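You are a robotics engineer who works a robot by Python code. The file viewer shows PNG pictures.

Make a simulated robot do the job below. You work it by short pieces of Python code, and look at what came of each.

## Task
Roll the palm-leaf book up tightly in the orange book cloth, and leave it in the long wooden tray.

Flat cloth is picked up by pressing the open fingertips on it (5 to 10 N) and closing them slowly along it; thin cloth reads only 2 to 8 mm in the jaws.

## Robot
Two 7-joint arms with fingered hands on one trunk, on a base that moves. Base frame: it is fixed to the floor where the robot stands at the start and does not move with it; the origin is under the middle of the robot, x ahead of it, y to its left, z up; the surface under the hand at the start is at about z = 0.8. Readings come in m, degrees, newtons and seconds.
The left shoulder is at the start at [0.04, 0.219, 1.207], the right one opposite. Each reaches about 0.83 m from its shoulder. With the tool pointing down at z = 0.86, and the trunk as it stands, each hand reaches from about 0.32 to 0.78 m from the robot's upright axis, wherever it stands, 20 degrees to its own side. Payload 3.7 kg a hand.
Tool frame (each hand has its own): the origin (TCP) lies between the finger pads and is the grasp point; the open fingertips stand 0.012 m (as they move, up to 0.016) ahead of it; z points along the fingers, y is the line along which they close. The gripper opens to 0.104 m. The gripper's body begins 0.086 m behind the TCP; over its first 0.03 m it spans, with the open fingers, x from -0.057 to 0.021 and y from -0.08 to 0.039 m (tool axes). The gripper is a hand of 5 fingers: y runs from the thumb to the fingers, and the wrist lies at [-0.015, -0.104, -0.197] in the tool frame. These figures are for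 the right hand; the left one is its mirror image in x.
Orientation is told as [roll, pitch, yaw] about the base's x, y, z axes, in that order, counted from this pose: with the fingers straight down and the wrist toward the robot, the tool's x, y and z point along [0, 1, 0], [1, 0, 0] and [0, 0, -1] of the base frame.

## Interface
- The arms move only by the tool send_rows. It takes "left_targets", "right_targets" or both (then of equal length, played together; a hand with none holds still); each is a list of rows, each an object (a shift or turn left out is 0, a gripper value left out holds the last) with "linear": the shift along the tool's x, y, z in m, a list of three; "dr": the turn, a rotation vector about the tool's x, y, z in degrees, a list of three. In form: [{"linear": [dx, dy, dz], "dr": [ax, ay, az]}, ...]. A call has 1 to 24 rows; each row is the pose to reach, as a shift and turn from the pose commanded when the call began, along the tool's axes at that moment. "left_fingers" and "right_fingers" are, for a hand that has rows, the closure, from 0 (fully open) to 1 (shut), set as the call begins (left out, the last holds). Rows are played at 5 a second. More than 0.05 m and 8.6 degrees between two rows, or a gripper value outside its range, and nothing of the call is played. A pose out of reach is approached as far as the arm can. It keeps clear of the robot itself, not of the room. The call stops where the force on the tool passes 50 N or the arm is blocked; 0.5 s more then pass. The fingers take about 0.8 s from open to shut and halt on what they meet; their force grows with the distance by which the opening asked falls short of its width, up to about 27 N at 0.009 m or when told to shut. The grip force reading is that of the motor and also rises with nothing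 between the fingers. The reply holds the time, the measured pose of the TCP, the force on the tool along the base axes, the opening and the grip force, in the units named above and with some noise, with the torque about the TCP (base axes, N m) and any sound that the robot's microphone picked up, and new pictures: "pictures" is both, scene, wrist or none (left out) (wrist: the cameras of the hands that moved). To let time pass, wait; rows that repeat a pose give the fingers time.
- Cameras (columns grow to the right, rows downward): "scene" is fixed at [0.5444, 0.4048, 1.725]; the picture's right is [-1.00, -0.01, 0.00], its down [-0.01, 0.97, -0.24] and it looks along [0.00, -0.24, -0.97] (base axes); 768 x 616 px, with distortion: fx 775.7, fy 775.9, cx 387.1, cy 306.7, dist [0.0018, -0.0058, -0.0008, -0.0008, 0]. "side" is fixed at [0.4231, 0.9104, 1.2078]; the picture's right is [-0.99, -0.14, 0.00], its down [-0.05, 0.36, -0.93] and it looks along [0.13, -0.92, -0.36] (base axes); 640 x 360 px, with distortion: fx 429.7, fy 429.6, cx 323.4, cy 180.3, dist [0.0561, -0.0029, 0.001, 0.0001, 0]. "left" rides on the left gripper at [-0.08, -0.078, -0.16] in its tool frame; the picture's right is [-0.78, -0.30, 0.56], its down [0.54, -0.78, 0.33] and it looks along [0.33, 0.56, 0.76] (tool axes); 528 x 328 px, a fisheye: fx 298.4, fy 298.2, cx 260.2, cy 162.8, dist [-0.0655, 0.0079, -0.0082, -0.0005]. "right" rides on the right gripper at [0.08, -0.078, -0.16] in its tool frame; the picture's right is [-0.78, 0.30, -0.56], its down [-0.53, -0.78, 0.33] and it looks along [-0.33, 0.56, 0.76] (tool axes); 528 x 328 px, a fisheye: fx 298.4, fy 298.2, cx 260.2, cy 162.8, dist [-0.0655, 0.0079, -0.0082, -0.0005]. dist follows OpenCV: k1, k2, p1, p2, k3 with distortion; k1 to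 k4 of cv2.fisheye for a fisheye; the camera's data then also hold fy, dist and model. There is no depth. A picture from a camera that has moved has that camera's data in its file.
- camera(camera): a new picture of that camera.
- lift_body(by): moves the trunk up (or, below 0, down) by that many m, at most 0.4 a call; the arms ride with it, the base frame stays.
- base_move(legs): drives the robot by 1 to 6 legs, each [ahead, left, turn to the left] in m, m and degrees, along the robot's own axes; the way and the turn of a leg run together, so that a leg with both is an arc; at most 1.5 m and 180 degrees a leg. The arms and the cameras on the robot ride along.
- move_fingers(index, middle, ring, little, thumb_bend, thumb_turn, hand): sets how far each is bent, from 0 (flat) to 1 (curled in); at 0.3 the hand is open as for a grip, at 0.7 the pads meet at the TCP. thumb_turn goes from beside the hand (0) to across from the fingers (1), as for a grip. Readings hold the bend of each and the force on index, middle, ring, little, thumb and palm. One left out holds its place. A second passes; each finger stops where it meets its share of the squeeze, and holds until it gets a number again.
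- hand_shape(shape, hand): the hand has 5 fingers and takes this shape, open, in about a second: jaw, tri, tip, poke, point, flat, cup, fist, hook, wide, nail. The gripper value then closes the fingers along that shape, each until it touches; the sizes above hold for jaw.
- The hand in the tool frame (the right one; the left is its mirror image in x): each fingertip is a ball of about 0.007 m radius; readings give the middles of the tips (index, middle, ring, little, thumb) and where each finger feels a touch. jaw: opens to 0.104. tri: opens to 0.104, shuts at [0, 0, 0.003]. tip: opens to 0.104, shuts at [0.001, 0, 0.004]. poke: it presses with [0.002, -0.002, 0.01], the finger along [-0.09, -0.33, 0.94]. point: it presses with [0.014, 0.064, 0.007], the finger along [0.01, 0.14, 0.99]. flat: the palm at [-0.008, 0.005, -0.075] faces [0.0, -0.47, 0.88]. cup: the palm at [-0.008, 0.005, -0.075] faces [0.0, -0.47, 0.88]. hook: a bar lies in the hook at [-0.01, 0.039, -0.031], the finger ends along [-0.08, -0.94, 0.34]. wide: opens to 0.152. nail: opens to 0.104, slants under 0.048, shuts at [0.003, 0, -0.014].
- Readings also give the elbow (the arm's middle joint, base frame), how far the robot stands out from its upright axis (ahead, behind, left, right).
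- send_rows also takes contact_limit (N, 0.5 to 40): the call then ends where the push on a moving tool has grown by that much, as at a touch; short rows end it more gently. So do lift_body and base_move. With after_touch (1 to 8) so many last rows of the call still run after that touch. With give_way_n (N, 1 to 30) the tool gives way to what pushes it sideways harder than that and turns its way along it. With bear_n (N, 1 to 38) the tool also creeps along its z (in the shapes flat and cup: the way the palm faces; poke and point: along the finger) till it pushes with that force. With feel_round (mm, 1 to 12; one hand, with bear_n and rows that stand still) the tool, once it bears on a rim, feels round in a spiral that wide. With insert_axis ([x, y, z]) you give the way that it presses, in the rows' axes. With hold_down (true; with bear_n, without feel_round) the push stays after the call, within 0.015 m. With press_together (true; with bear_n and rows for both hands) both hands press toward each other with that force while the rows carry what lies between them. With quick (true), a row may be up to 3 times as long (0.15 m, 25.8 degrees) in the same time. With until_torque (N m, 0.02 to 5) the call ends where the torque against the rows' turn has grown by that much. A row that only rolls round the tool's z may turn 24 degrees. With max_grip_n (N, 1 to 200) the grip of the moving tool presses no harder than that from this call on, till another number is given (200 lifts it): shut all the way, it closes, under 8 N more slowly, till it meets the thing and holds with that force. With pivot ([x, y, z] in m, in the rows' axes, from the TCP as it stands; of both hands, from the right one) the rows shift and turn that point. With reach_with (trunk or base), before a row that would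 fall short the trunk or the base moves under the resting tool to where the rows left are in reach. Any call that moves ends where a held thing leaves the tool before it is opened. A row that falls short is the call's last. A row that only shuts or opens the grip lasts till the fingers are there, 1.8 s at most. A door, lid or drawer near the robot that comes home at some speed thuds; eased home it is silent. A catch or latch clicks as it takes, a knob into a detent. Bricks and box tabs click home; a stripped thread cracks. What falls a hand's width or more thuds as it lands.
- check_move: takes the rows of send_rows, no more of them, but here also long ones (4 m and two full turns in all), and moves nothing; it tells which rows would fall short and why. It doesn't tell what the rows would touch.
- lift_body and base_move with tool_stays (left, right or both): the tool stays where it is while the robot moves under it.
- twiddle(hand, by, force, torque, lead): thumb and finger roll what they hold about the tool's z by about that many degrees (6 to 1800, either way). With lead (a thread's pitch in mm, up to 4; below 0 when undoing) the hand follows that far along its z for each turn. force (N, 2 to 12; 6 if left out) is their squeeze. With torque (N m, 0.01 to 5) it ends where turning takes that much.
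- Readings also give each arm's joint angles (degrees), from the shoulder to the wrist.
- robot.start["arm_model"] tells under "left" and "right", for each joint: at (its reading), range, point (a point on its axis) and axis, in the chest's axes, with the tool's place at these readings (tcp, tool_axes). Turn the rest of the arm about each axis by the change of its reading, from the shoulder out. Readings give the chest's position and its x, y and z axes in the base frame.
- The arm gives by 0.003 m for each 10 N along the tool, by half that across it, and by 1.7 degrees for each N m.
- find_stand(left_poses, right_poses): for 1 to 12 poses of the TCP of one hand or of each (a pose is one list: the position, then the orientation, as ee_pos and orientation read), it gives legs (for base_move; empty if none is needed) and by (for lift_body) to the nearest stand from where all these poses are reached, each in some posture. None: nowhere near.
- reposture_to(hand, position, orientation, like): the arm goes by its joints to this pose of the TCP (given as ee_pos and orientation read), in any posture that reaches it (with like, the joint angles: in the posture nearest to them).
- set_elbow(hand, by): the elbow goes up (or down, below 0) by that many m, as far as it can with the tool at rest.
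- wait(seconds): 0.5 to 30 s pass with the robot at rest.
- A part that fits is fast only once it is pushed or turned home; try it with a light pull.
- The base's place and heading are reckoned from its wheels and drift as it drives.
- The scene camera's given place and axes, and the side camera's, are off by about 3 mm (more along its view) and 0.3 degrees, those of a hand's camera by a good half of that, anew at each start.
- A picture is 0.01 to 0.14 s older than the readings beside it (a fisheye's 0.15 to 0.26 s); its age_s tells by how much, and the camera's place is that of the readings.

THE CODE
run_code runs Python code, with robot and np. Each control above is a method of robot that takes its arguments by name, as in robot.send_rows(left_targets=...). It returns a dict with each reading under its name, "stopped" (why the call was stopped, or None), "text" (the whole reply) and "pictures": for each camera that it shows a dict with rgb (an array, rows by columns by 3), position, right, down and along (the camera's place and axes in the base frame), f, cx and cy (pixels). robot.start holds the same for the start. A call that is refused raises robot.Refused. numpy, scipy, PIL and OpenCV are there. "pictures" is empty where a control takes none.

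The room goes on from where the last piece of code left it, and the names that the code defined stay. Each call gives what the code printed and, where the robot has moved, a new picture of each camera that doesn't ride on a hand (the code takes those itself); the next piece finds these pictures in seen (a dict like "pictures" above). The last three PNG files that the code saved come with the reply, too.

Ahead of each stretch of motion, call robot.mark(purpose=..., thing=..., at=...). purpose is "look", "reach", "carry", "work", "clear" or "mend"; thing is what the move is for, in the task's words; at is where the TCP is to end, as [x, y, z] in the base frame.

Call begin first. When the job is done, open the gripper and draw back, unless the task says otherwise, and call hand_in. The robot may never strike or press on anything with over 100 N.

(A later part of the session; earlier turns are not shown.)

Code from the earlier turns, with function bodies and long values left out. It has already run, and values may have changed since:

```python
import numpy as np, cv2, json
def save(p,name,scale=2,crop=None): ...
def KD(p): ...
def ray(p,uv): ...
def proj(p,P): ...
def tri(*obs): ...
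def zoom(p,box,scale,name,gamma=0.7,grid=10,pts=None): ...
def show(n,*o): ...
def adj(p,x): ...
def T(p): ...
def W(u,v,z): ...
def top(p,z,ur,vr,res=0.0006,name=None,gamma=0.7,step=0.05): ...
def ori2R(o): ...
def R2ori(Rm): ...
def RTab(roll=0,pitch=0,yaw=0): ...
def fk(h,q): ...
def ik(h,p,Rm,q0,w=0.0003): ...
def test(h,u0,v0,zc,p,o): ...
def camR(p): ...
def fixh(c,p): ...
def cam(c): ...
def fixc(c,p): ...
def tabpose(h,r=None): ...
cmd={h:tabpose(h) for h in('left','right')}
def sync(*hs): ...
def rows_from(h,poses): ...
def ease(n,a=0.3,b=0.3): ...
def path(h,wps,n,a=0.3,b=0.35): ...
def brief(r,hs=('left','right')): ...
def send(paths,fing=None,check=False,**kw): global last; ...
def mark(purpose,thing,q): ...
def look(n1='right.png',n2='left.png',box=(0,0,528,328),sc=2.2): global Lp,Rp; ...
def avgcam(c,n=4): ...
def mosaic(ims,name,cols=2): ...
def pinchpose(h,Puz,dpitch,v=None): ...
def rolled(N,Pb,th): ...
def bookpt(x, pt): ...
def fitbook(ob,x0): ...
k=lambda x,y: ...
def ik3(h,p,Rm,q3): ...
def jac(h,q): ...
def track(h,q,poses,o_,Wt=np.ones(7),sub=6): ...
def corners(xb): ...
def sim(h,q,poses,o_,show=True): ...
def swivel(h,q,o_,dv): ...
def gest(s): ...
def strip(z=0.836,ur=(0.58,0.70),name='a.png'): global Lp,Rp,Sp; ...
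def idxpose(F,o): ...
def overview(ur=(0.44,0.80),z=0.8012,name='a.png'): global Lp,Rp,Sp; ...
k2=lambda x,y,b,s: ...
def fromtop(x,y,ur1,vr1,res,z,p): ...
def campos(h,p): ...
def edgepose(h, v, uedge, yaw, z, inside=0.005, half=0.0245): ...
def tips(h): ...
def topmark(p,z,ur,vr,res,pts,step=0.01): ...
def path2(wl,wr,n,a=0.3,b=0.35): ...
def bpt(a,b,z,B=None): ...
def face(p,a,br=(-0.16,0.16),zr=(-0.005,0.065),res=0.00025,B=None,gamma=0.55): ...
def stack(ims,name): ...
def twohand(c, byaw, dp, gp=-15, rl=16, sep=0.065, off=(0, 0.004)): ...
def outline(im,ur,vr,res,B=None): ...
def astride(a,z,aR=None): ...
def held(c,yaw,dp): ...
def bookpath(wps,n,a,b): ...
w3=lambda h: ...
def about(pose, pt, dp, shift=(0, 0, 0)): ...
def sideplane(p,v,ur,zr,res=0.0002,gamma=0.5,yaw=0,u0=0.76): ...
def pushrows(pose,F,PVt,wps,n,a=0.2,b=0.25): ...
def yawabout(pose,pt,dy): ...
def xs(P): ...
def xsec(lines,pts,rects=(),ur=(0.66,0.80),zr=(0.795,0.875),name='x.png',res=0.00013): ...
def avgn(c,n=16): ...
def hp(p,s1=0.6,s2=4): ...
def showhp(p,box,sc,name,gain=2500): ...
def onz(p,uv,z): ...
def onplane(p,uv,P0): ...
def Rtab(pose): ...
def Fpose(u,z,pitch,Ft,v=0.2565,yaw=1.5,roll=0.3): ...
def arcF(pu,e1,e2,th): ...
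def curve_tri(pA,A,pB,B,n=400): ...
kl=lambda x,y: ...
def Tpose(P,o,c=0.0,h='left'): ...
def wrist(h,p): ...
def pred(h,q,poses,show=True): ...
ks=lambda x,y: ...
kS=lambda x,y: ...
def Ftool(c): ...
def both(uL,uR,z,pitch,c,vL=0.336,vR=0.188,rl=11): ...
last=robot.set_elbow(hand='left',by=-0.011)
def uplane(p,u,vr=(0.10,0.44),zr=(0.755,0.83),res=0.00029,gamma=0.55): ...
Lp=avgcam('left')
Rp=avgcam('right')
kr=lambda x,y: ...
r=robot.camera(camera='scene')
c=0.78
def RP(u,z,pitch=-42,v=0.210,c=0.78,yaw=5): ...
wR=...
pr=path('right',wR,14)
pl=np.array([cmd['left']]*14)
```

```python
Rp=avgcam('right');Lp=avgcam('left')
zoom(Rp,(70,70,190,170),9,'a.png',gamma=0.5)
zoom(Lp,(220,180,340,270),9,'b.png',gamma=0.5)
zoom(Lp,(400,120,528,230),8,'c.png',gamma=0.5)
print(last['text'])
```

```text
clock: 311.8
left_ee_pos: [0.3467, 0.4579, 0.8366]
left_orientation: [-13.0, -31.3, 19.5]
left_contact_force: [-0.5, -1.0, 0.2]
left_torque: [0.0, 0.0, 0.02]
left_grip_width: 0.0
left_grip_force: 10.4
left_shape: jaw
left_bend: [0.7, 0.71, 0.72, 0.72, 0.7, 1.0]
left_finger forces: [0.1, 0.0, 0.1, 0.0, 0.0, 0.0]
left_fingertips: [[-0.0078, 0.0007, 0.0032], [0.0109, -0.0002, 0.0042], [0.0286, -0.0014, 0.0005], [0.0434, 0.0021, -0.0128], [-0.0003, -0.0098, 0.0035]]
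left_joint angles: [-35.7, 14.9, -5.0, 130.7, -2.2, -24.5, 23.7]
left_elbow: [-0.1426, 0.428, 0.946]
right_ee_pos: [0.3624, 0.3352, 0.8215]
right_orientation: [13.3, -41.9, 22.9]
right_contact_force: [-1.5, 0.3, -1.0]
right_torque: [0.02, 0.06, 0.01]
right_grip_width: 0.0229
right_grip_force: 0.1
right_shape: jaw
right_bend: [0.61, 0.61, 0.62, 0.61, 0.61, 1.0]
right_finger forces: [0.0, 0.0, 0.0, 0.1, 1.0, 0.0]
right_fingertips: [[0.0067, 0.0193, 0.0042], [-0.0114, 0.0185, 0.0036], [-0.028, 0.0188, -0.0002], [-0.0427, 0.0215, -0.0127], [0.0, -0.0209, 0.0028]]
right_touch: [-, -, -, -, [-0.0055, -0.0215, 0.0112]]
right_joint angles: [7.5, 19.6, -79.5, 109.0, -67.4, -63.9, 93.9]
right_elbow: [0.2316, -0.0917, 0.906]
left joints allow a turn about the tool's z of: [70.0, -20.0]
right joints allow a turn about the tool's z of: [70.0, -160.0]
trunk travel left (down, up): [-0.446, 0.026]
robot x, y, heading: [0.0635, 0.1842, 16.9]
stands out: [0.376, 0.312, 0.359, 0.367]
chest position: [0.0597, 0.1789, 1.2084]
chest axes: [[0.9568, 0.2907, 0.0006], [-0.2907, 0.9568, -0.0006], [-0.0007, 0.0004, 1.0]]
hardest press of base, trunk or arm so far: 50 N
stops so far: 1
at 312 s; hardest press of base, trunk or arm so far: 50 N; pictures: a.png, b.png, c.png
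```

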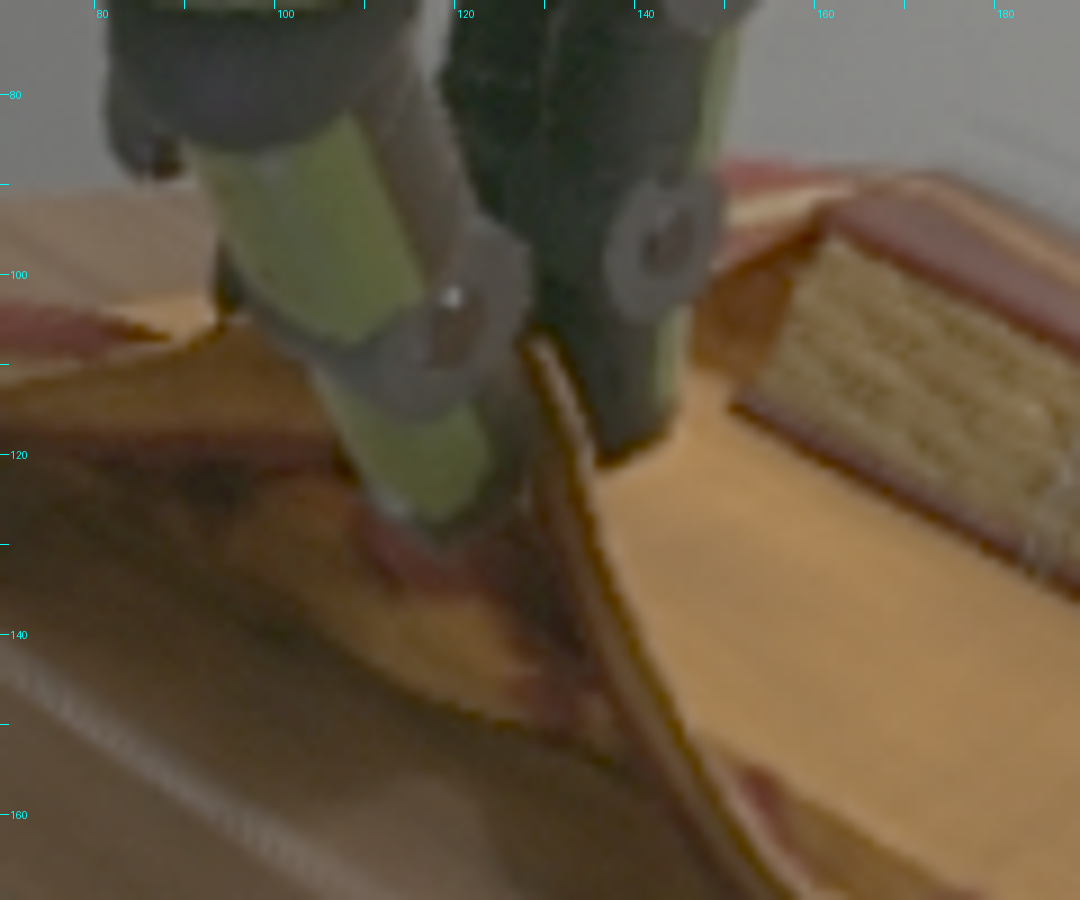

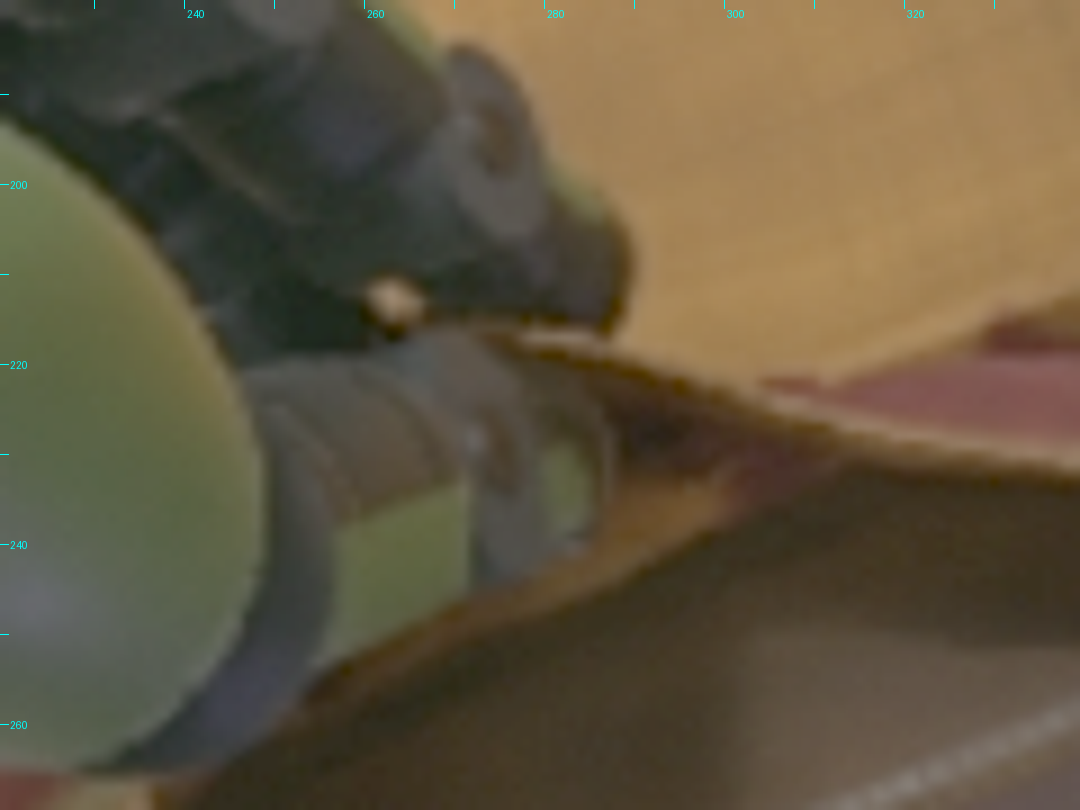

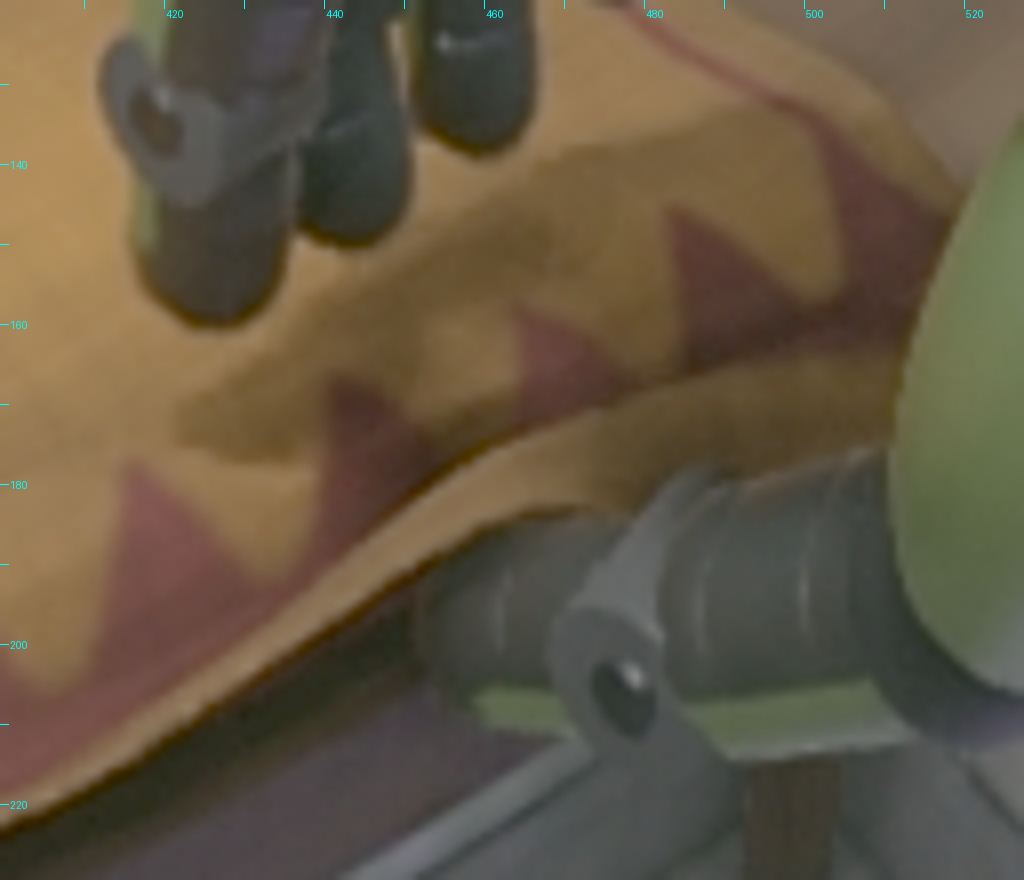

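```python
zoom(Rp,(180,180,350,310),6.5,'a.png',gamma=0.5)
S=avgcam('scene')
top(S,0.812,(0.39,0.50),(0.11,0.40),res=0.00025,name='b.png',step=0.02,gamma=0.6)
# hem edge from both hand cameras
A=[(470,183),(462,185),(452,191),(440,199),(420,211),(400,223)]
B=[(165,176),(180,188),(200,203),(220,214),(235,221),(248,226),(256,230)]
print(np.round(curve_tri(Lp,A,Rp,B),4))
```

```text
[[  0.4282   0.209    0.8207   0.0008 199.    ]
 [  0.4333   0.2122   0.8181   0.     188.    ]
 [  0.4349   0.2195   0.8166   0.     165.    ]
 [  0.4351   0.2291   0.8158   0.     136.    ]
 [  0.4346   0.2443   0.8161   0.      90.    ]
 [  0.4292   0.2598   0.8211   0.      40.    ]]
at 312 s; hardest press of base, trunk or arm so far: 50 N; pictures: a.png, b.png
```

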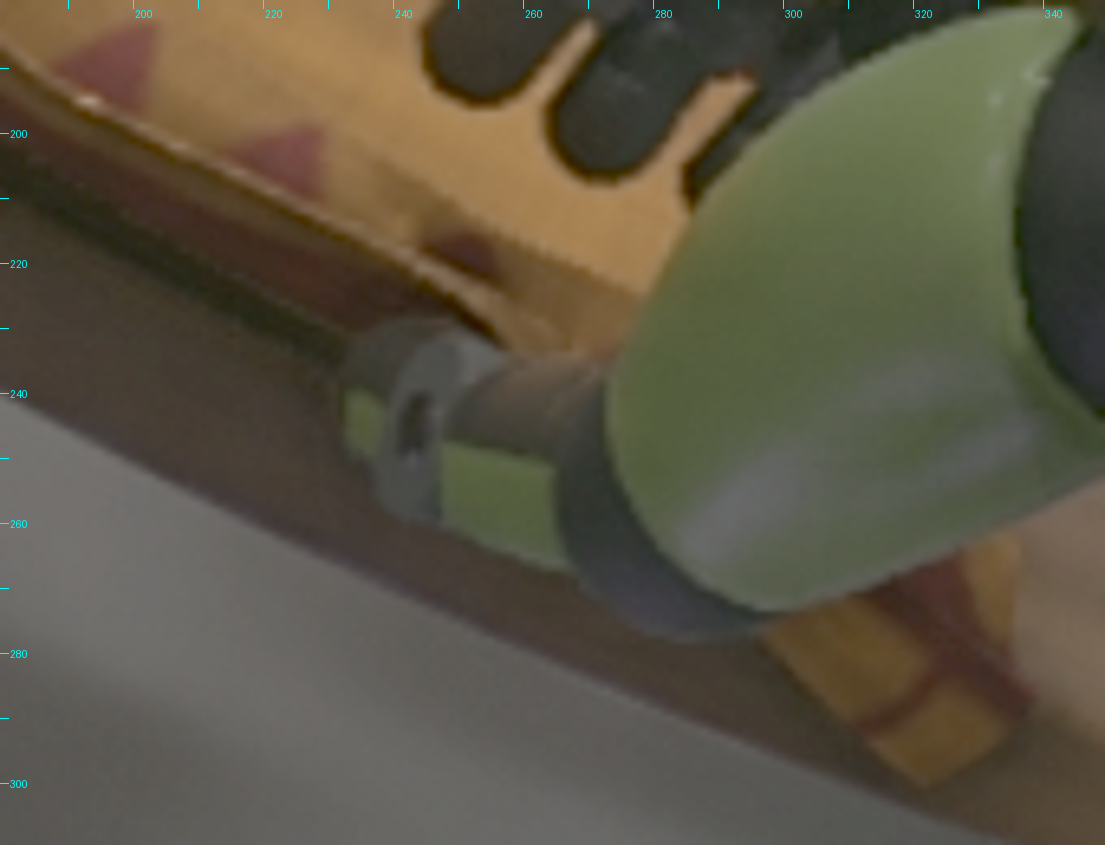

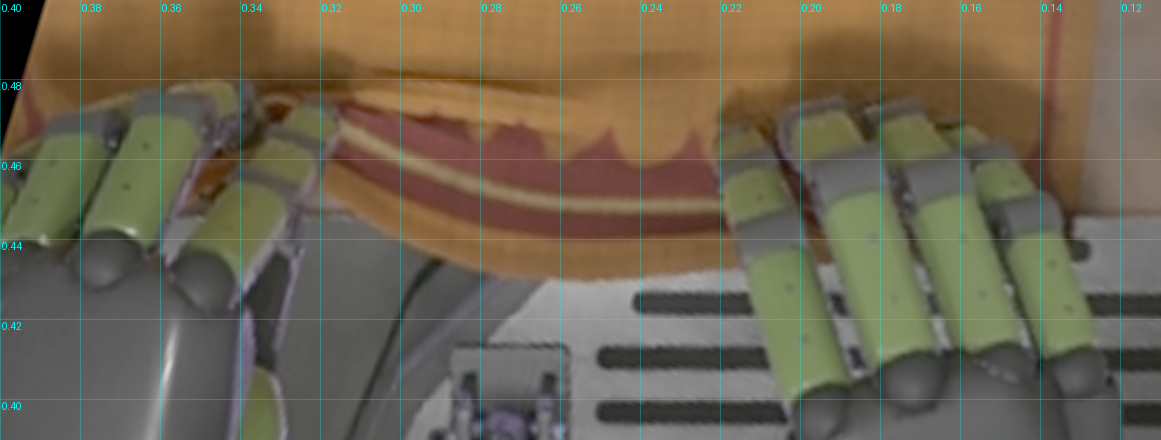

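```python
g=cmd['right']+np.array([0.0,0.002,0.003,0,0,0])
pr=np.vstack([path('right',[g],2),[g]*5])
mark('mend','orange book cloth',g)
send({'right':pr},{'right':1.0},max_grip_n=10)
print(tips('right'))
Rp=avgcam('right');Lp=avgcam('left')
zoom(Rp,(180,160,350,290),6.5,'a.png',gamma=0.5)
zoom(Lp,(380,110,528,230),7,'c.png',gamma=0.5)
```

```text
t 313.6 stopped None
right pose [  0.4462   0.2126   0.8236  13.2    -42.1      5.5   ] F [ 0.8  0.2 -0.1] w 0.0001 gf 0.0 ff [0.0, 0.0, 0.1, 0.0, 0.1, 0.0] 
   q [7.5, 19.2, -79.4, 109.2, -67.2, -64.1, 93.3] elbow [ 0.192 -0.153  0.904]
["right joints allow a turn about the tool's z of: [60.0, -160.0]", 'hardest press of base, trunk or arm so far: 50 N', 'stops so far: 1']
[[0.4475 0.2192 0.8225]
 [0.4515 0.203  0.819 ]
 [0.4532 0.1857 0.8183]
 [0.4502 0.1676 0.8254]
 [0.4386 0.2125 0.8126]]
at 318 s; hardest press of base, trunk or arm so far: 50 N; pictures: scene, side, a.png, c.png
```

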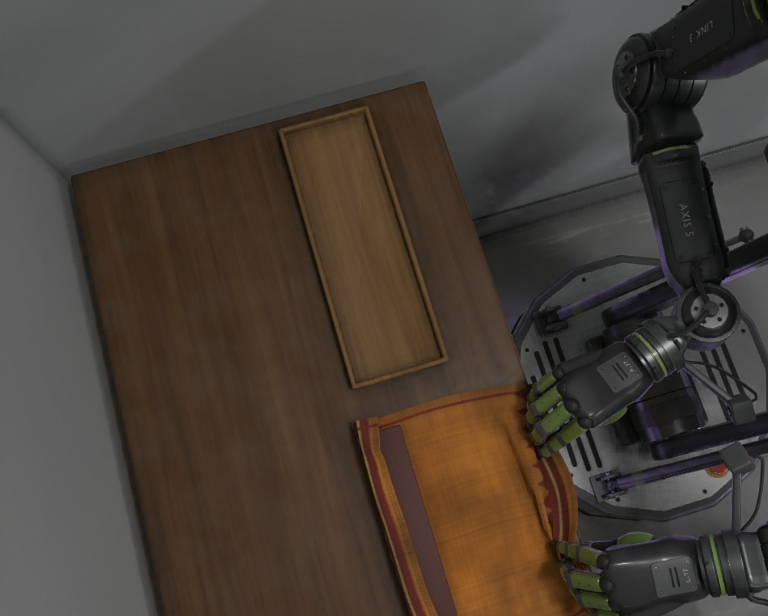

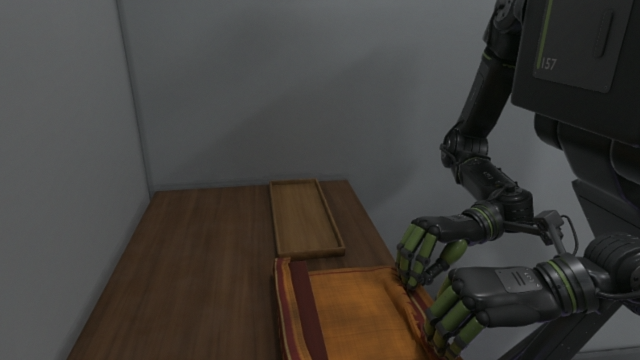

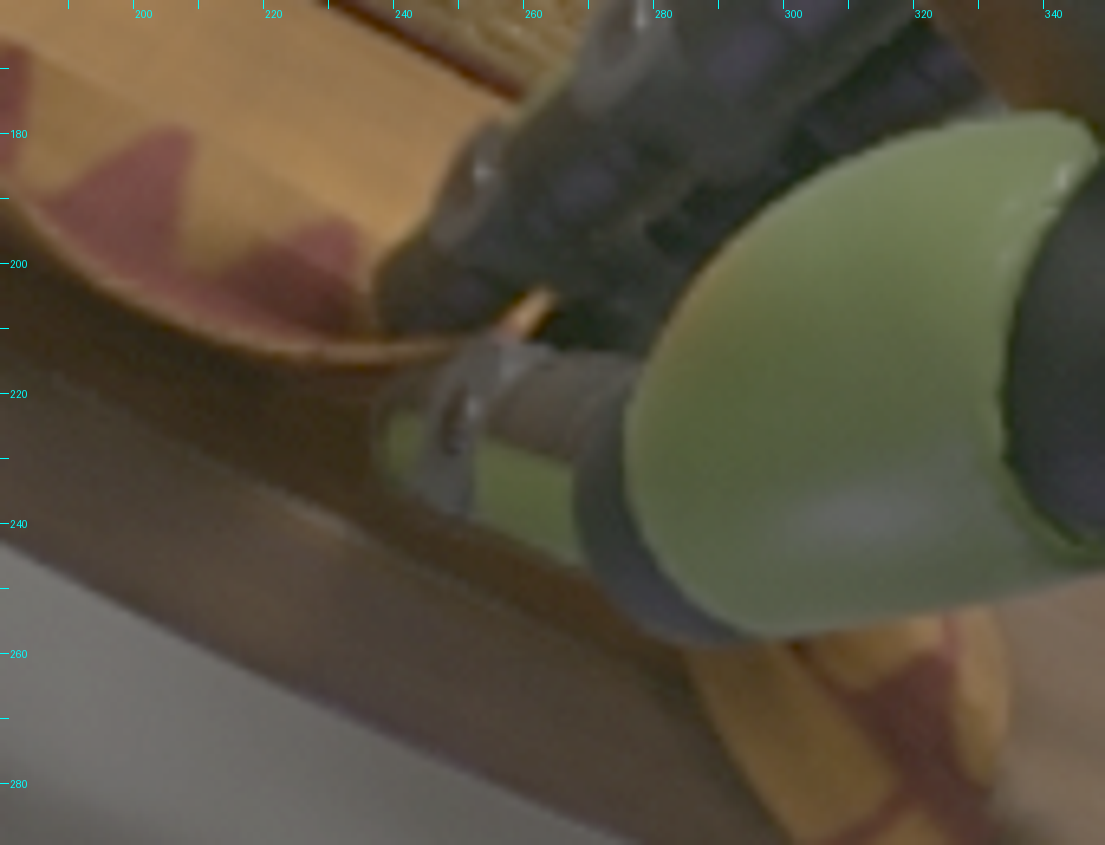

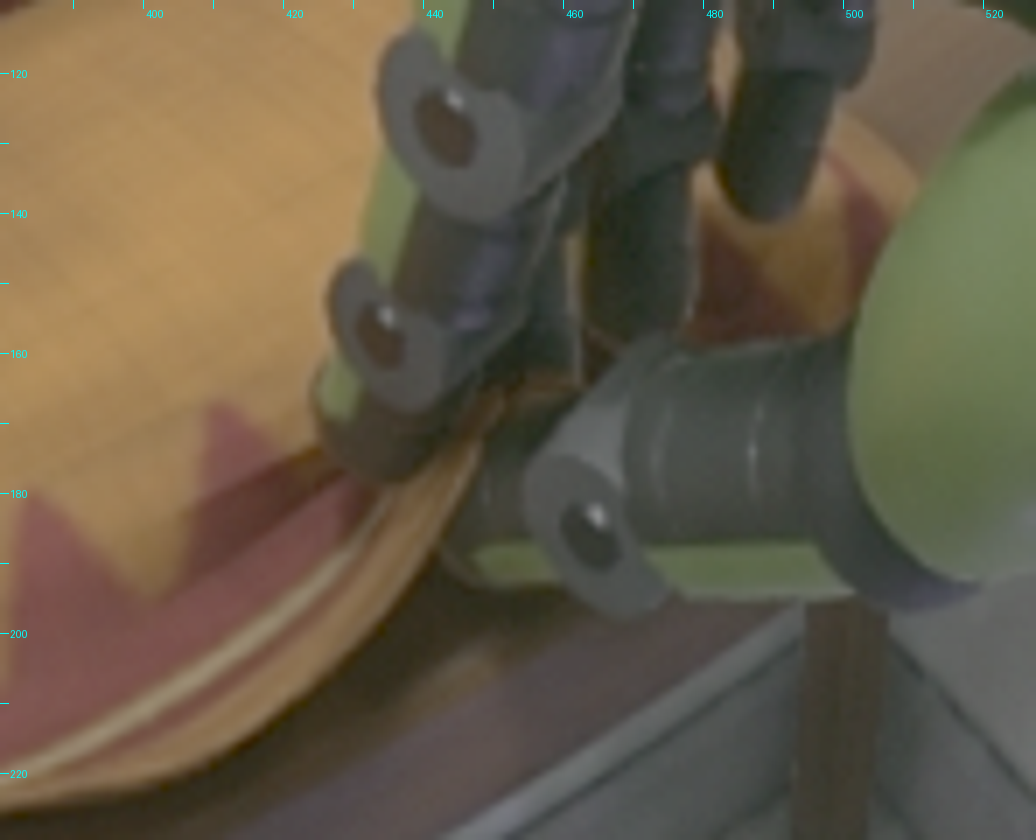

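```python
S=avgcam('scene')
top(S,0.8335,(0.57,0.69),(0.10,0.40),res=0.00025,name='a.png',step=0.01,gamma=0.6)
Rp=avgcam('right');Lp=avgcam('left')
zoom(Rp,(100,60,300,200),5.5,'b.png',gamma=0.55)
zoom(Lp,(220,40,440,190),5,'c.png',gamma=0.55)
```

```text
at 328 s; hardest press of base, trunk or arm so far: 50 N; pictures: a.png, b.png, c.png
```

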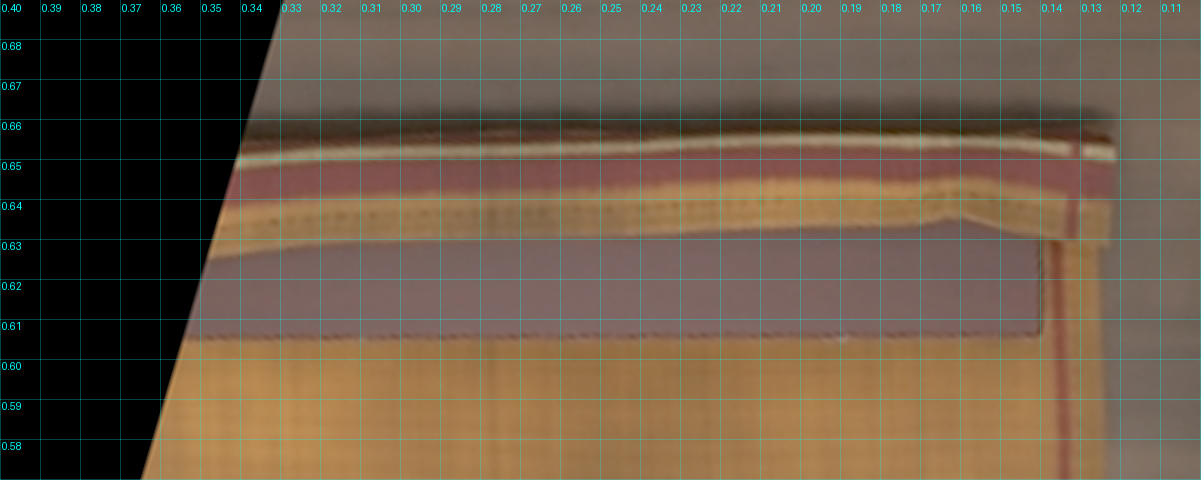

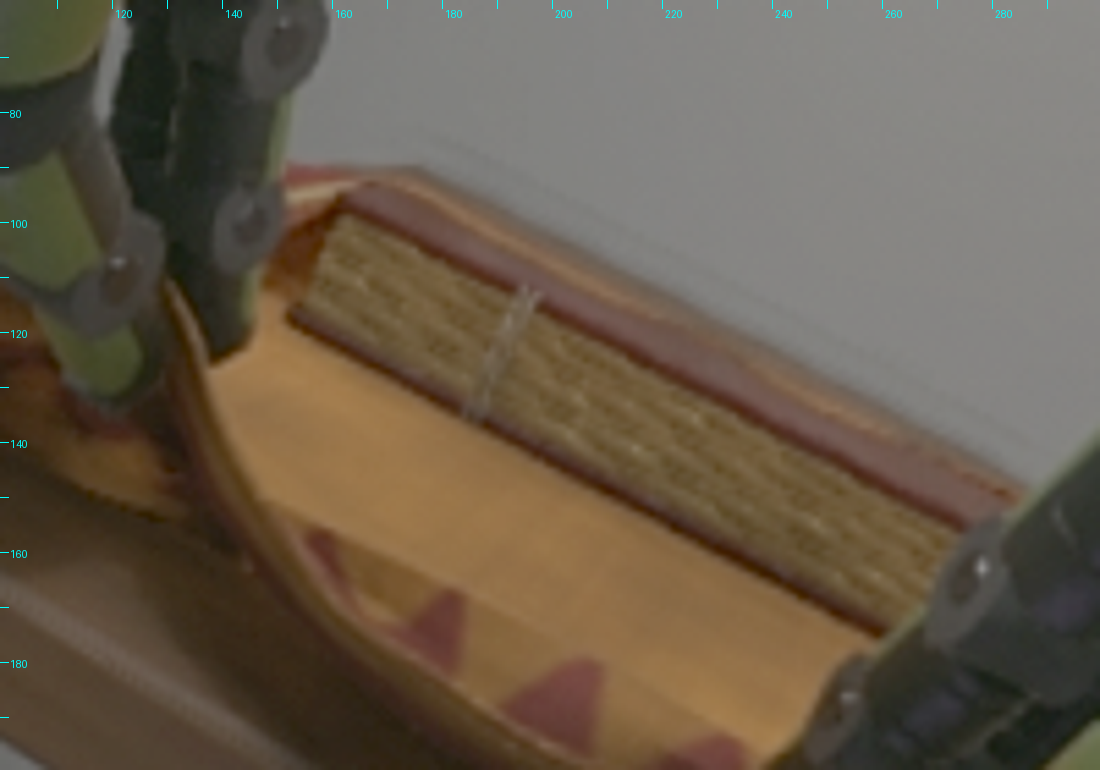

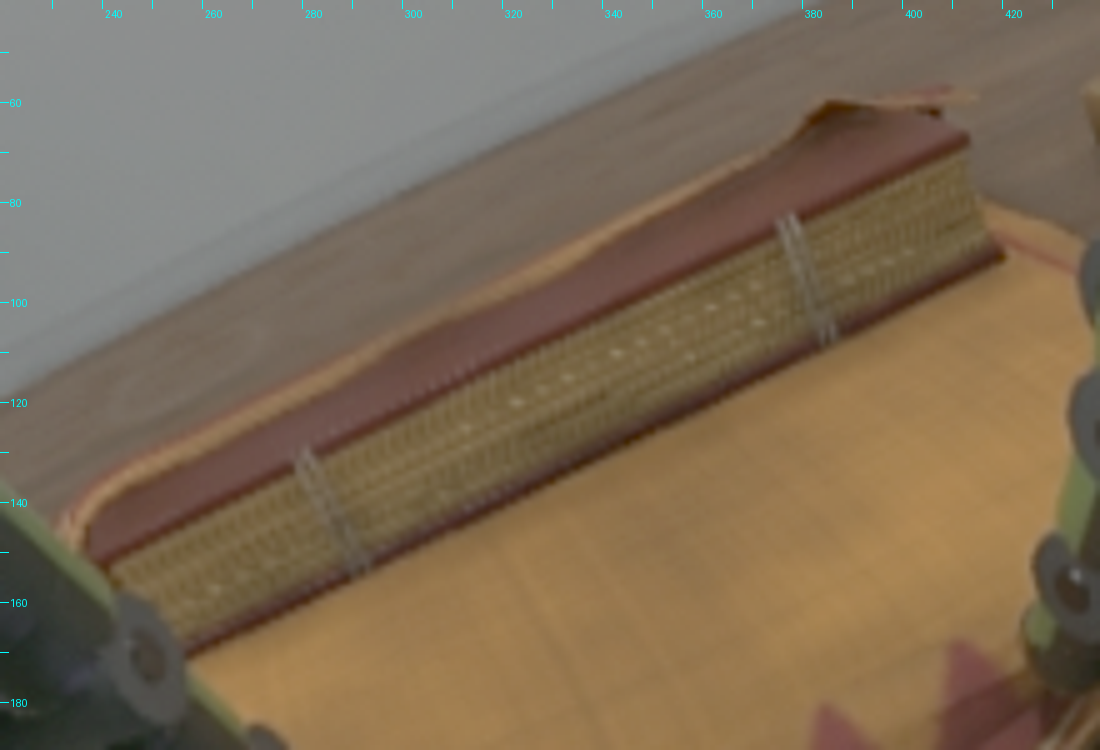

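```python
PP_=np.array([0,-0.004,0.003])
def Ppose(P,o): return np.r_[np.array(P)-ori2R(o)@PP_,o]
def arcp(th,L,u0=0.6055):
    if th<=90: return u0-L*np.cos(np.radians(th)),0.802+L*np.sin(np.radians(th))
    r=L-0.034;return u0-r*np.cos(np.radians(th)),0.836+r*np.sin(np.radians(th))
def pair(th,pitch,vL,vR,LL=0.159,LR=0.163,rl=11,yR=6):
    a=arcp(th,LL);b=arcp(th,LR)
    return Ppose((a[0],vL,a[1]),(-rl,pitch,1)),Ppose((b[0],vR,b[1]),(rl,pitch,yR))
seq=[pair(27,-36,0.332,0.210,0.153,rl=13),pair(48,-32,0.333,0.208,rl=13),pair(72,-24,0.333,0.206,rl=12),pair(98,-14,0.333,0.205,rl=11)]
seq2=[pair(125,-6,0.333,0.205),pair(150,0,0.333,0.205),pair(172,3,0.333,0.205)]
o_=T(last['chest position'])
pred('left',np.array(last['left_joint angles']),[s[0] for s in seq+seq2])
pred('right',np.array(last['right_joint angles']),[s[1] for s in seq+seq2])
print([round(float(np.linalg.norm(campos('left',a)-campos('right',b))),3) for a,b in seq+seq2])
pl=path('left',[s[0] for s in seq],18);pr=path('right',[s[1] for s in seq],18)
print([round(float(np.linalg.norm(campos('left',a)-campos('right',b))),3) for a,b in zip(pl,pr)])
send({'left':pl,'right':pr},check=True)
```

```text
l [  0.471   0.333   0.876 -13.    -36.      1.   ] q [-35.  17.  -4. 135.  -1. -24.  24.] el [-0.01  0.46  0.95] wr [0.275 0.388 0.968] cam [0.306 0.288 0.971]
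l [  0.501   0.334   0.925 -13.    -32.      1.   ] q [-23.  21.  -5. 141.   5. -45.  26.] el [0.051 0.481 0.929] wr [0.312 0.389 1.03 ] cam [0.343 0.289 1.031]
l [  0.559   0.334   0.958 -12.    -24.      1.   ] q [  0.  22.  -7. 136.  13. -70.  27.] el [0.171 0.487 0.915] wr [0.386 0.386 1.088] cam [0.418 0.286 1.084]
l [  0.626   0.334   0.964 -11.    -14.      1.   ] q [ 20.  20. -11. 120.  19. -82.  26.] el [0.271 0.477 0.937] wr [0.478 0.383 1.123] cam [0.51  0.284 1.112]
l [  0.681   0.334   0.942 -11.     -6.      1.   ] q [ 31.  18. -14. 102.  22. -83.  23.] el [0.323 0.461 0.96 ] wr [0.557 0.384 1.12 ] cam [0.586 0.284 1.105]
l [  0.718   0.334   0.901 -11.      0.      1.   ] q [ 37.  15. -15.  85.  23. -79.  20.] el [0.35  0.447 0.976] wr [0.613 0.384 1.092] cam [0.641 0.284 1.074]
l [  0.733   0.334   0.856 -11.      3.      1.   ] q [ 39.  13. -16.  73.  23. -72.  17.] el [0.358 0.436 0.98 ] wr [0.639 0.384 1.052] cam [0.665 0.284 1.032]
r [  0.462   0.209   0.881  13.    -36.      6.   ] q [ 11.  18. -74. 122. -49. -70.  76.] el [ 0.215 -0.15   0.908] wr [0.274 0.13  0.972] cam [0.293 0.234 0.976]
r [  0.498   0.208   0.928  13.    -32.      6.   ] q [ 19.  15. -68. 126. -33. -76.  66.] el [ 0.257 -0.134  0.916] wr [0.317 0.129 1.033] cam [0.337 0.233 1.034]
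r [  0.558   0.206   0.961  12.    -24.      6.   ] q [ 30.  10. -57. 121. -12. -83.  58.] el [ 0.316 -0.107  0.941] wr [0.392 0.132 1.092] cam [0.412 0.236 1.088]
r [  0.627   0.205   0.968  11.    -14.      6.   ] q [ 40.   5. -49. 105.   5. -84.  51.] el [ 0.365 -0.083  0.976] wr [0.486 0.137 1.127] cam [0.505 0.24  1.116]
r [ 0.683  0.205  0.945 11.    -6.     6.   ] q [ 47.   2. -45.  86.  14. -79.  46.] el [ 0.392 -0.064  1.003] wr [0.566 0.14  1.124] cam [0.583 0.243 1.108]
r [ 0.721  0.205  0.903 11.     0.     6.   ] q [ 52.  -2. -44.  67.  19. -72.  41.] el [ 0.406 -0.043  1.023] wr [0.623 0.142 1.094] cam [0.639 0.244 1.076]
r [ 0.737  0.205  0.857 11.     3.     6.   ] q [ 53.  -5. -43.  52.  21. -63.  37.] el [ 0.41  -0.026  1.032] wr [0.65  0.143 1.052] cam [0.664 0.245 1.033]
[0.056, 0.057, 0.051, 0.044, 0.042, 0.04, 0.039]
[0.077, 0.073, 0.067, 0.061, 0.058, 0.058, 0.059, 0.059, 0.058, 0.056, 0.054, 0.051, 0.049, 0.047, 0.045, 0.044, 0.044, 0.044]
left max step 0.01851826115828416 2.5469413200536173
right max step 0.020539268706589668 2.7266301601358927
every row is in reach
left fingertips at the last pose, as now bent (base frame): [[0.501, 0.499, 0.961], [0.495, 0.517, 0.957], [0.489, 0.533, 0.958], [0.484, 0.549, 0.968], [0.49, 0.504, 0.957]]
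right fingertips at the last pose, as now bent (base frame): [[0.538, 0.393, 0.965], [0.543, 0.377, 0.962], [0.549, 0.36, 0.963], [0.555, 0.344, 0.972], [0.53, 0.383, 0.962]]
at 332 s; hardest press of base, trunk or arm so far: 50 N; pictures: scene, side
```

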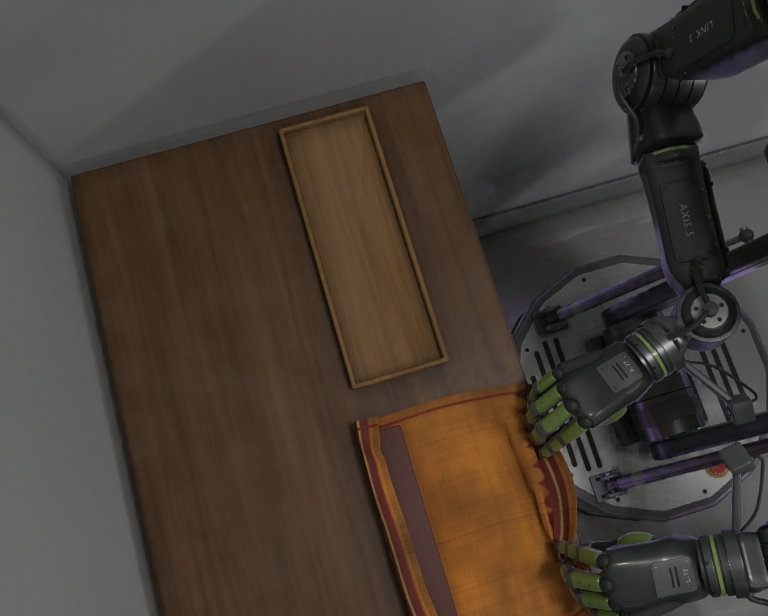

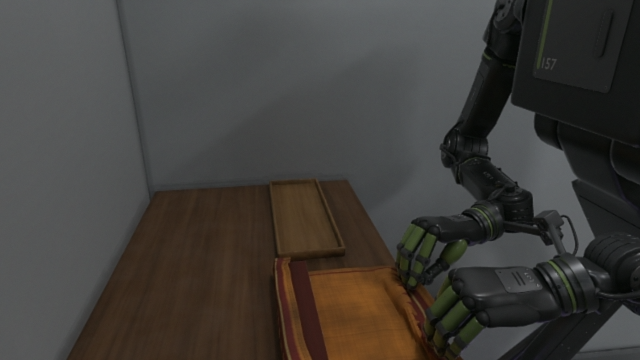

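```python
kw=dict(rl=13,yR=8)
seq=[pair(27,-36,0.332,0.210,0.153,rl=13,yR=6),pair(48,-33,0.333,0.208,**kw),pair(72,-26,0.333,0.206,**kw),pair(98,-16,0.333,0.205,**kw)]
pl=path('left',[s[0] for s in seq],18);pr=path('right',[s[1] for s in seq],18)
print(min(float(np.linalg.norm(campos('left',a)-campos('right',b))) for a,b in zip(pl,pr)))
mark('work','orange book cloth',seq[-1][0])
send({'left':pl,'right':pr},{'left':1.0,'right':1.0},max_grip_n=14)
look()
```

```text
0.057786436599502104
t 337.0 stopped None
left pose [  0.6266   0.3336   0.9645 -13.     -15.8      1.1   ] F [ 0.8 -2.5 -0.6] w 0.0 gf 14.3 ff [0.0, 0.1, 0.0, 0.1, 0.0, 0.0] 
   q [17.7, 22.1, -9.9, 122.6, 20.1, -79.7, 27.4] elbow [0.267 0.485 0.931]
right pose [  0.6291   0.2054   0.9677  13.     -15.8      8.1   ] F [-0.4  1.3 -0.7] w 0.0001 gf 14.6 ff [0.0, 0.1, 0.1, 0.1, 0.1, 0.0] 
   q [41.1, 8.7, -50.8, 107.1, 7.7, -79.8, 52.8] elbow [ 0.366 -0.104  0.978]
["left joints allow a turn about the tool's z of: [220.0, -70.0]", "right joints allow a turn about the tool's z of: [60.0, -220.0]", 'hardest press of base, trunk or arm so far: 50 N', 'stops so far: 1']
at 338 s; hardest press of base, trunk or arm so far: 50 N; pictures: scene, side, right.png, left.png
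```

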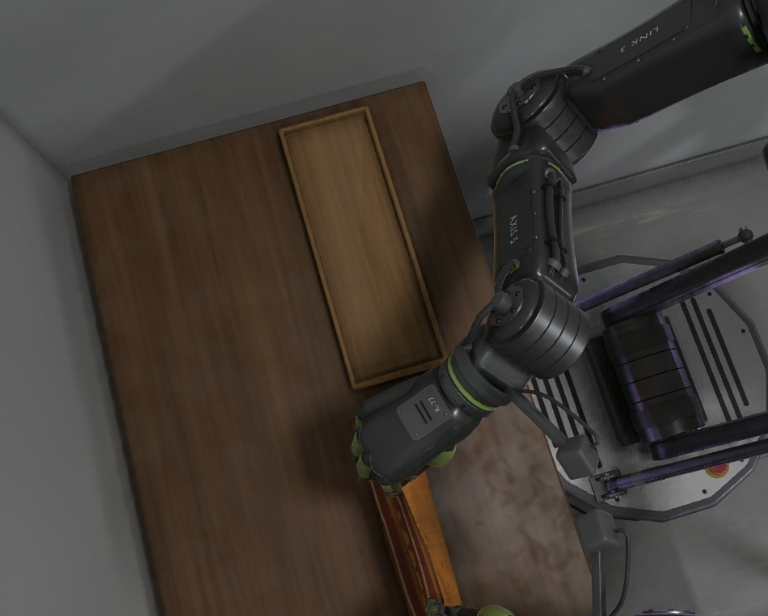

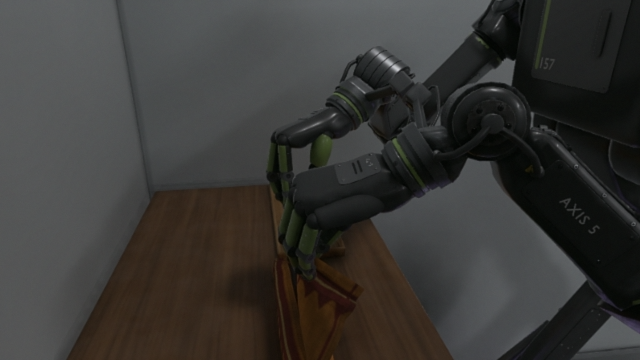

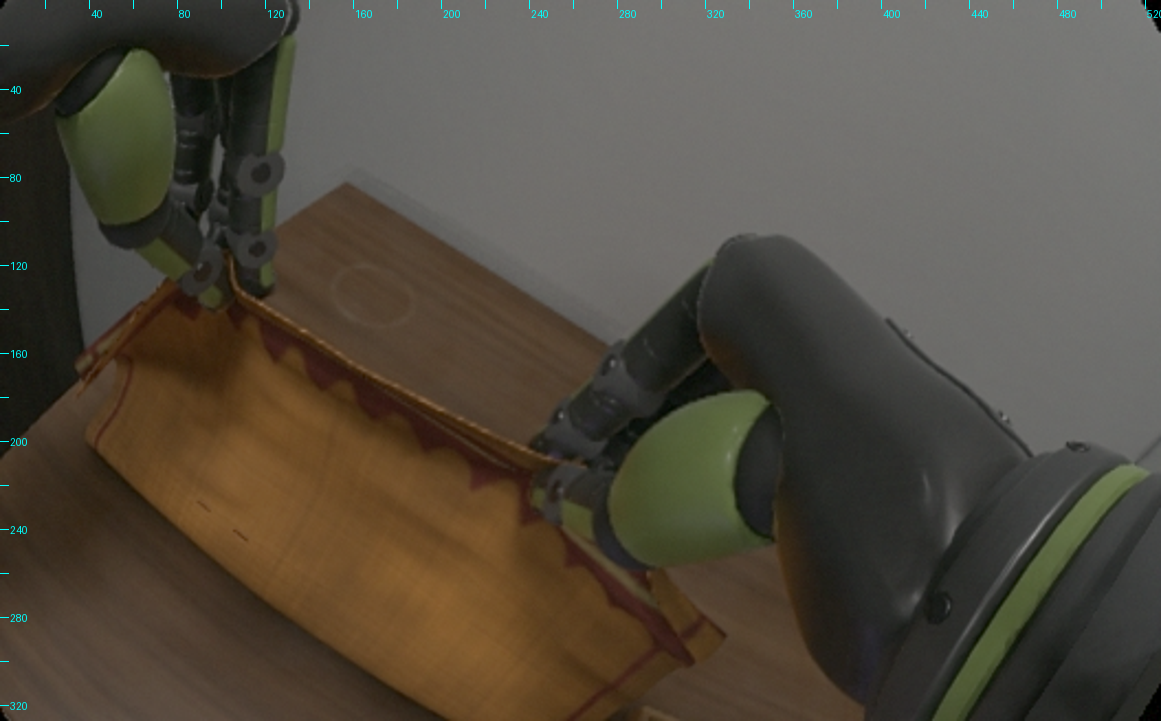

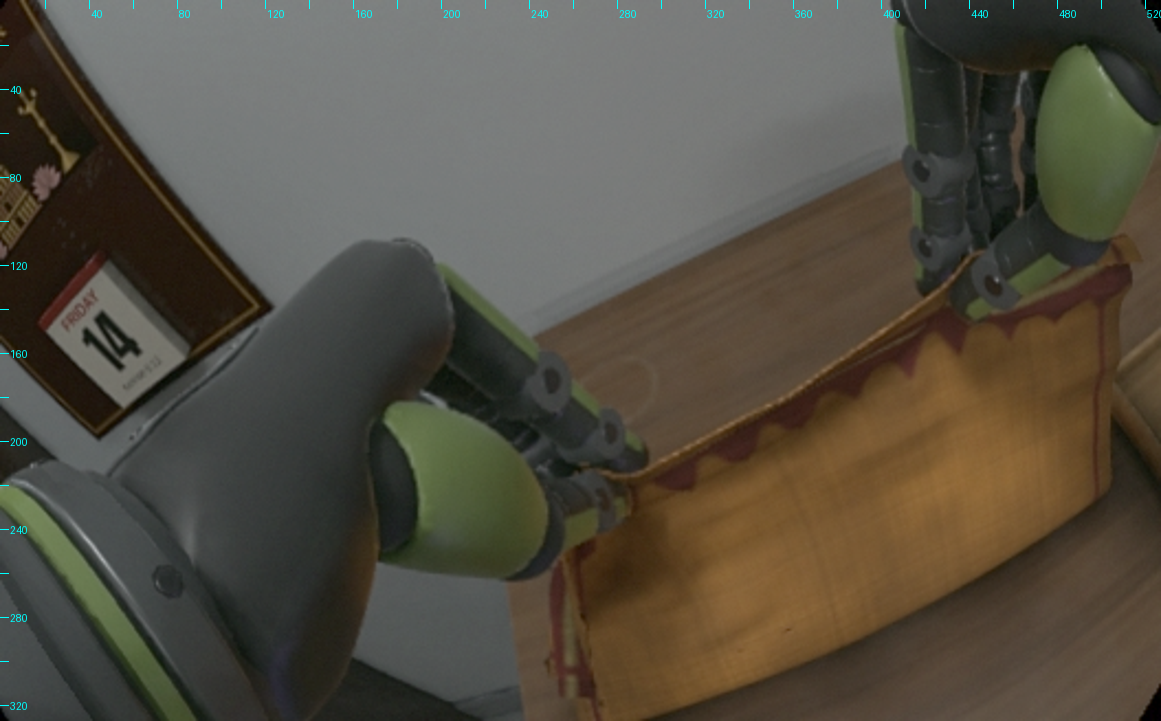

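```python
S=avgcam('scene')
top(S,0.82,(0.54,0.70),(0.10,0.42),res=0.00028,name='a.png',step=0.01,gamma=0.55)
D=avgcam('side');zoom(D,(240,220,400,360),6,'b.png',gamma=0.5)
# silhouette of the near bulge from the hand cameras
for uv in [(498,224),(440,258),(360,295),(300,321)]: print('L',np.round(onz(Lp,uv,0.806),4))
for uv in [(42,203),(80,238),(140,283),(195,318)]: print('R',np.round(onz(Rp,uv,0.806),4))
```

```text
L [0.5939 0.1285 0.806 ]
L [0.6002 0.2114 0.806 ]
L [0.6049 0.3056 0.806 ]
L [0.6018 0.375  0.806 ]
R [0.5989 0.4079 0.806 ]
R [0.5988 0.341  0.806 ]
R [0.599  0.2576 0.806 ]
R [0.5972 0.189  0.806 ]
at 338 s; hardest press of base, trunk or arm so far: 50 N; pictures: a.png, b.png
```

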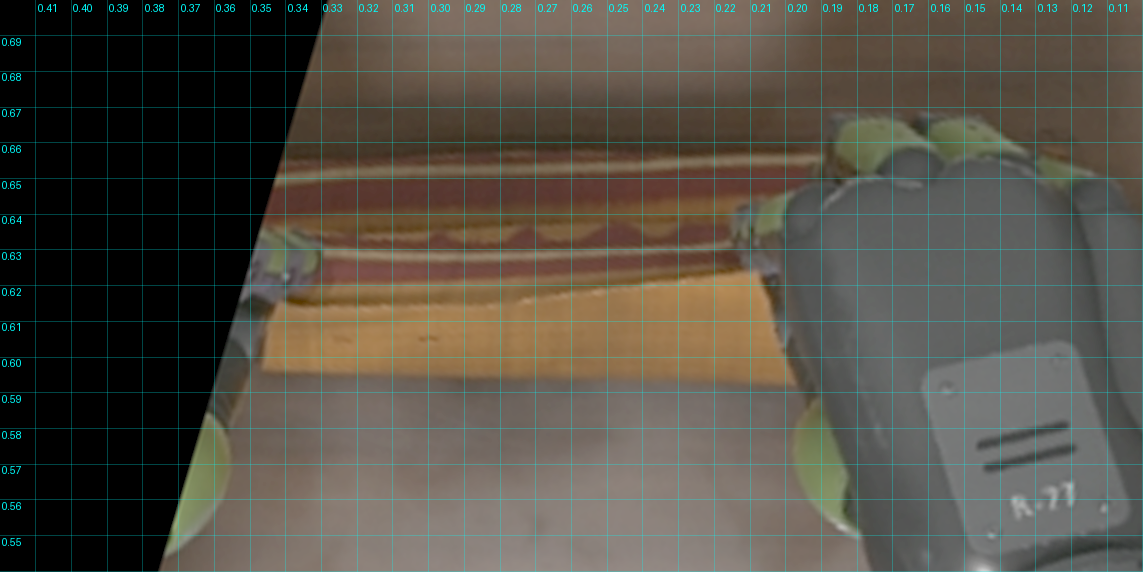

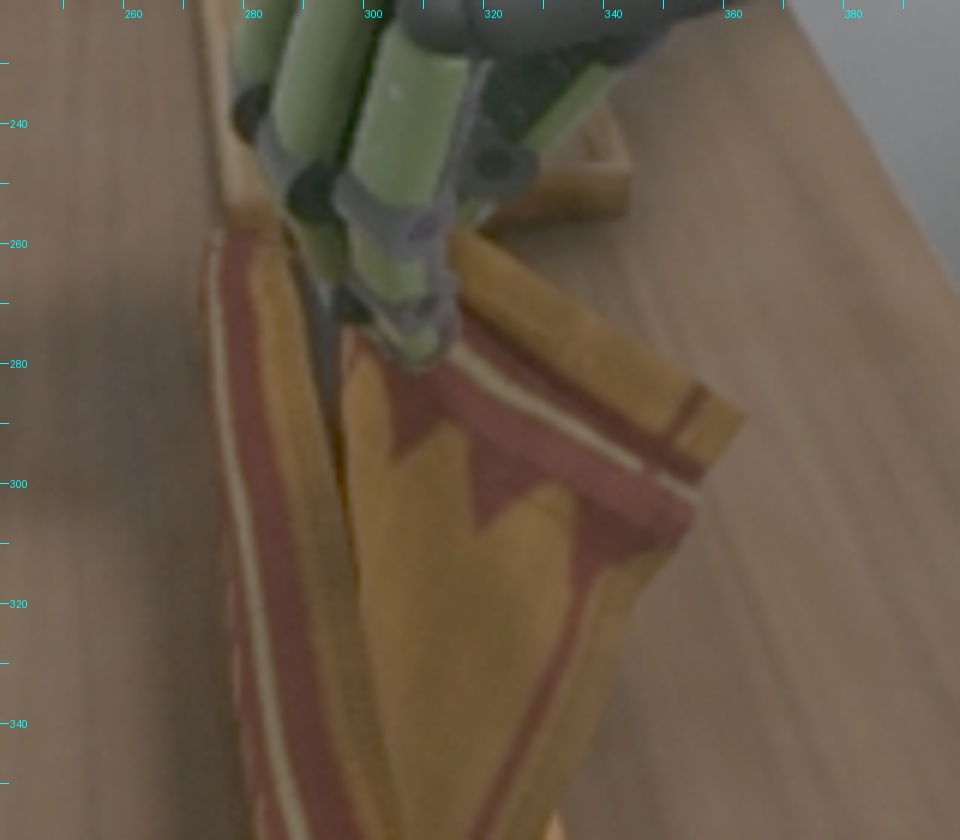

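```python
kw=dict(rl=12,yR=7)
seq=[pair(120,-8,0.332,0.2055,0.163,0.168,**kw),pair(142,-1,0.332,0.206,0.1645,0.170,**kw),pair(162,4,0.332,0.206,0.165,0.171,**kw)]
pl=path('left',[s[0] for s in seq],13);pr=path('right',[s[1] for s in seq],13)
print(min(float(np.linalg.norm(campos('left',a)-campos('right',b))) for a,b in zip(pl,pr)),seq[-1])
o_=T(last['chest position'])
pred('right',np.array(last['right_joint angles']),[s[1] for s in seq])
mark('work','orange book cloth',seq[-1][0])
send({'left':pl,'right':pr})
look()
S=avgcam('scene')
top(S,0.825,(0.56,0.76),(0.09,0.42),res=0.0003,name='a.png',step=0.01,gamma=0.55)
```

```text
0.04407761377158345 (array([  0.7343,   0.3327,   0.8791, -12.    ,   4.    ,   1.    ]), array([ 0.74  ,  0.2059,  0.881 , 12.    ,  4.    ,  7.    ]))
r [ 0.676  0.205  0.956 12.    -8.     7.   ] q [ 48.   5. -48.  91.  15. -79.  49.] el [ 0.397 -0.081  1.005] wr [0.554 0.134 1.129] cam [0.57  0.238 1.116]
r [ 0.717  0.206  0.923 12.    -1.     7.   ] q [ 52.   1. -46.  72.  22. -73.  43.] el [ 0.414 -0.058  1.027] wr [0.617 0.138 1.11 ] cam [0.631 0.241 1.094]
r [ 0.74   0.206  0.881 12.     4.     7.   ] q [ 56.  -4. -45.  55.  26. -66.  37.] el [ 0.423 -0.034  1.042] wr [0.657 0.14  1.077] cam [0.669 0.243 1.059]
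t 341.4 stopped None
left pose [  0.7352   0.3326   0.8777 -12.       3.9      0.9   ] F [-0.1 -0.2 -0.5] w 0.0 gf 13.9 ff [0.0, 0.1, 0.0, 0.1, 0.0, 0.0] 
   q [39.7, 14.8, -16.4, 77.1, 24.8, -77.1, 19.1] elbow [0.368 0.444 0.981]
right pose [ 0.7413  0.2075  0.8819 11.7     4.1     7.1   ] F [-0.6 -0.  -0.2] w 0.0001 gf 14.1 ff [0.0, 0.1, 0.0, 0.1, 0.0, 0.1] 
   q [60.0, -1.1, -55.5, 54.9, 33.3, -64.2, 42.3] elbow [ 0.433 -0.048  1.06 ]
["left joints allow a turn about the tool's z of: [70.0, -90.0]", "right joints allow a turn about the tool's z of: [40.0, -50.0]", 'hardest press of base, trunk or arm so far: 50 N', 'stops so far: 1']
at 344 s; hardest press of base, trunk or arm so far: 50 N; pictures: scene, side, right.png, left.png, a.png
```

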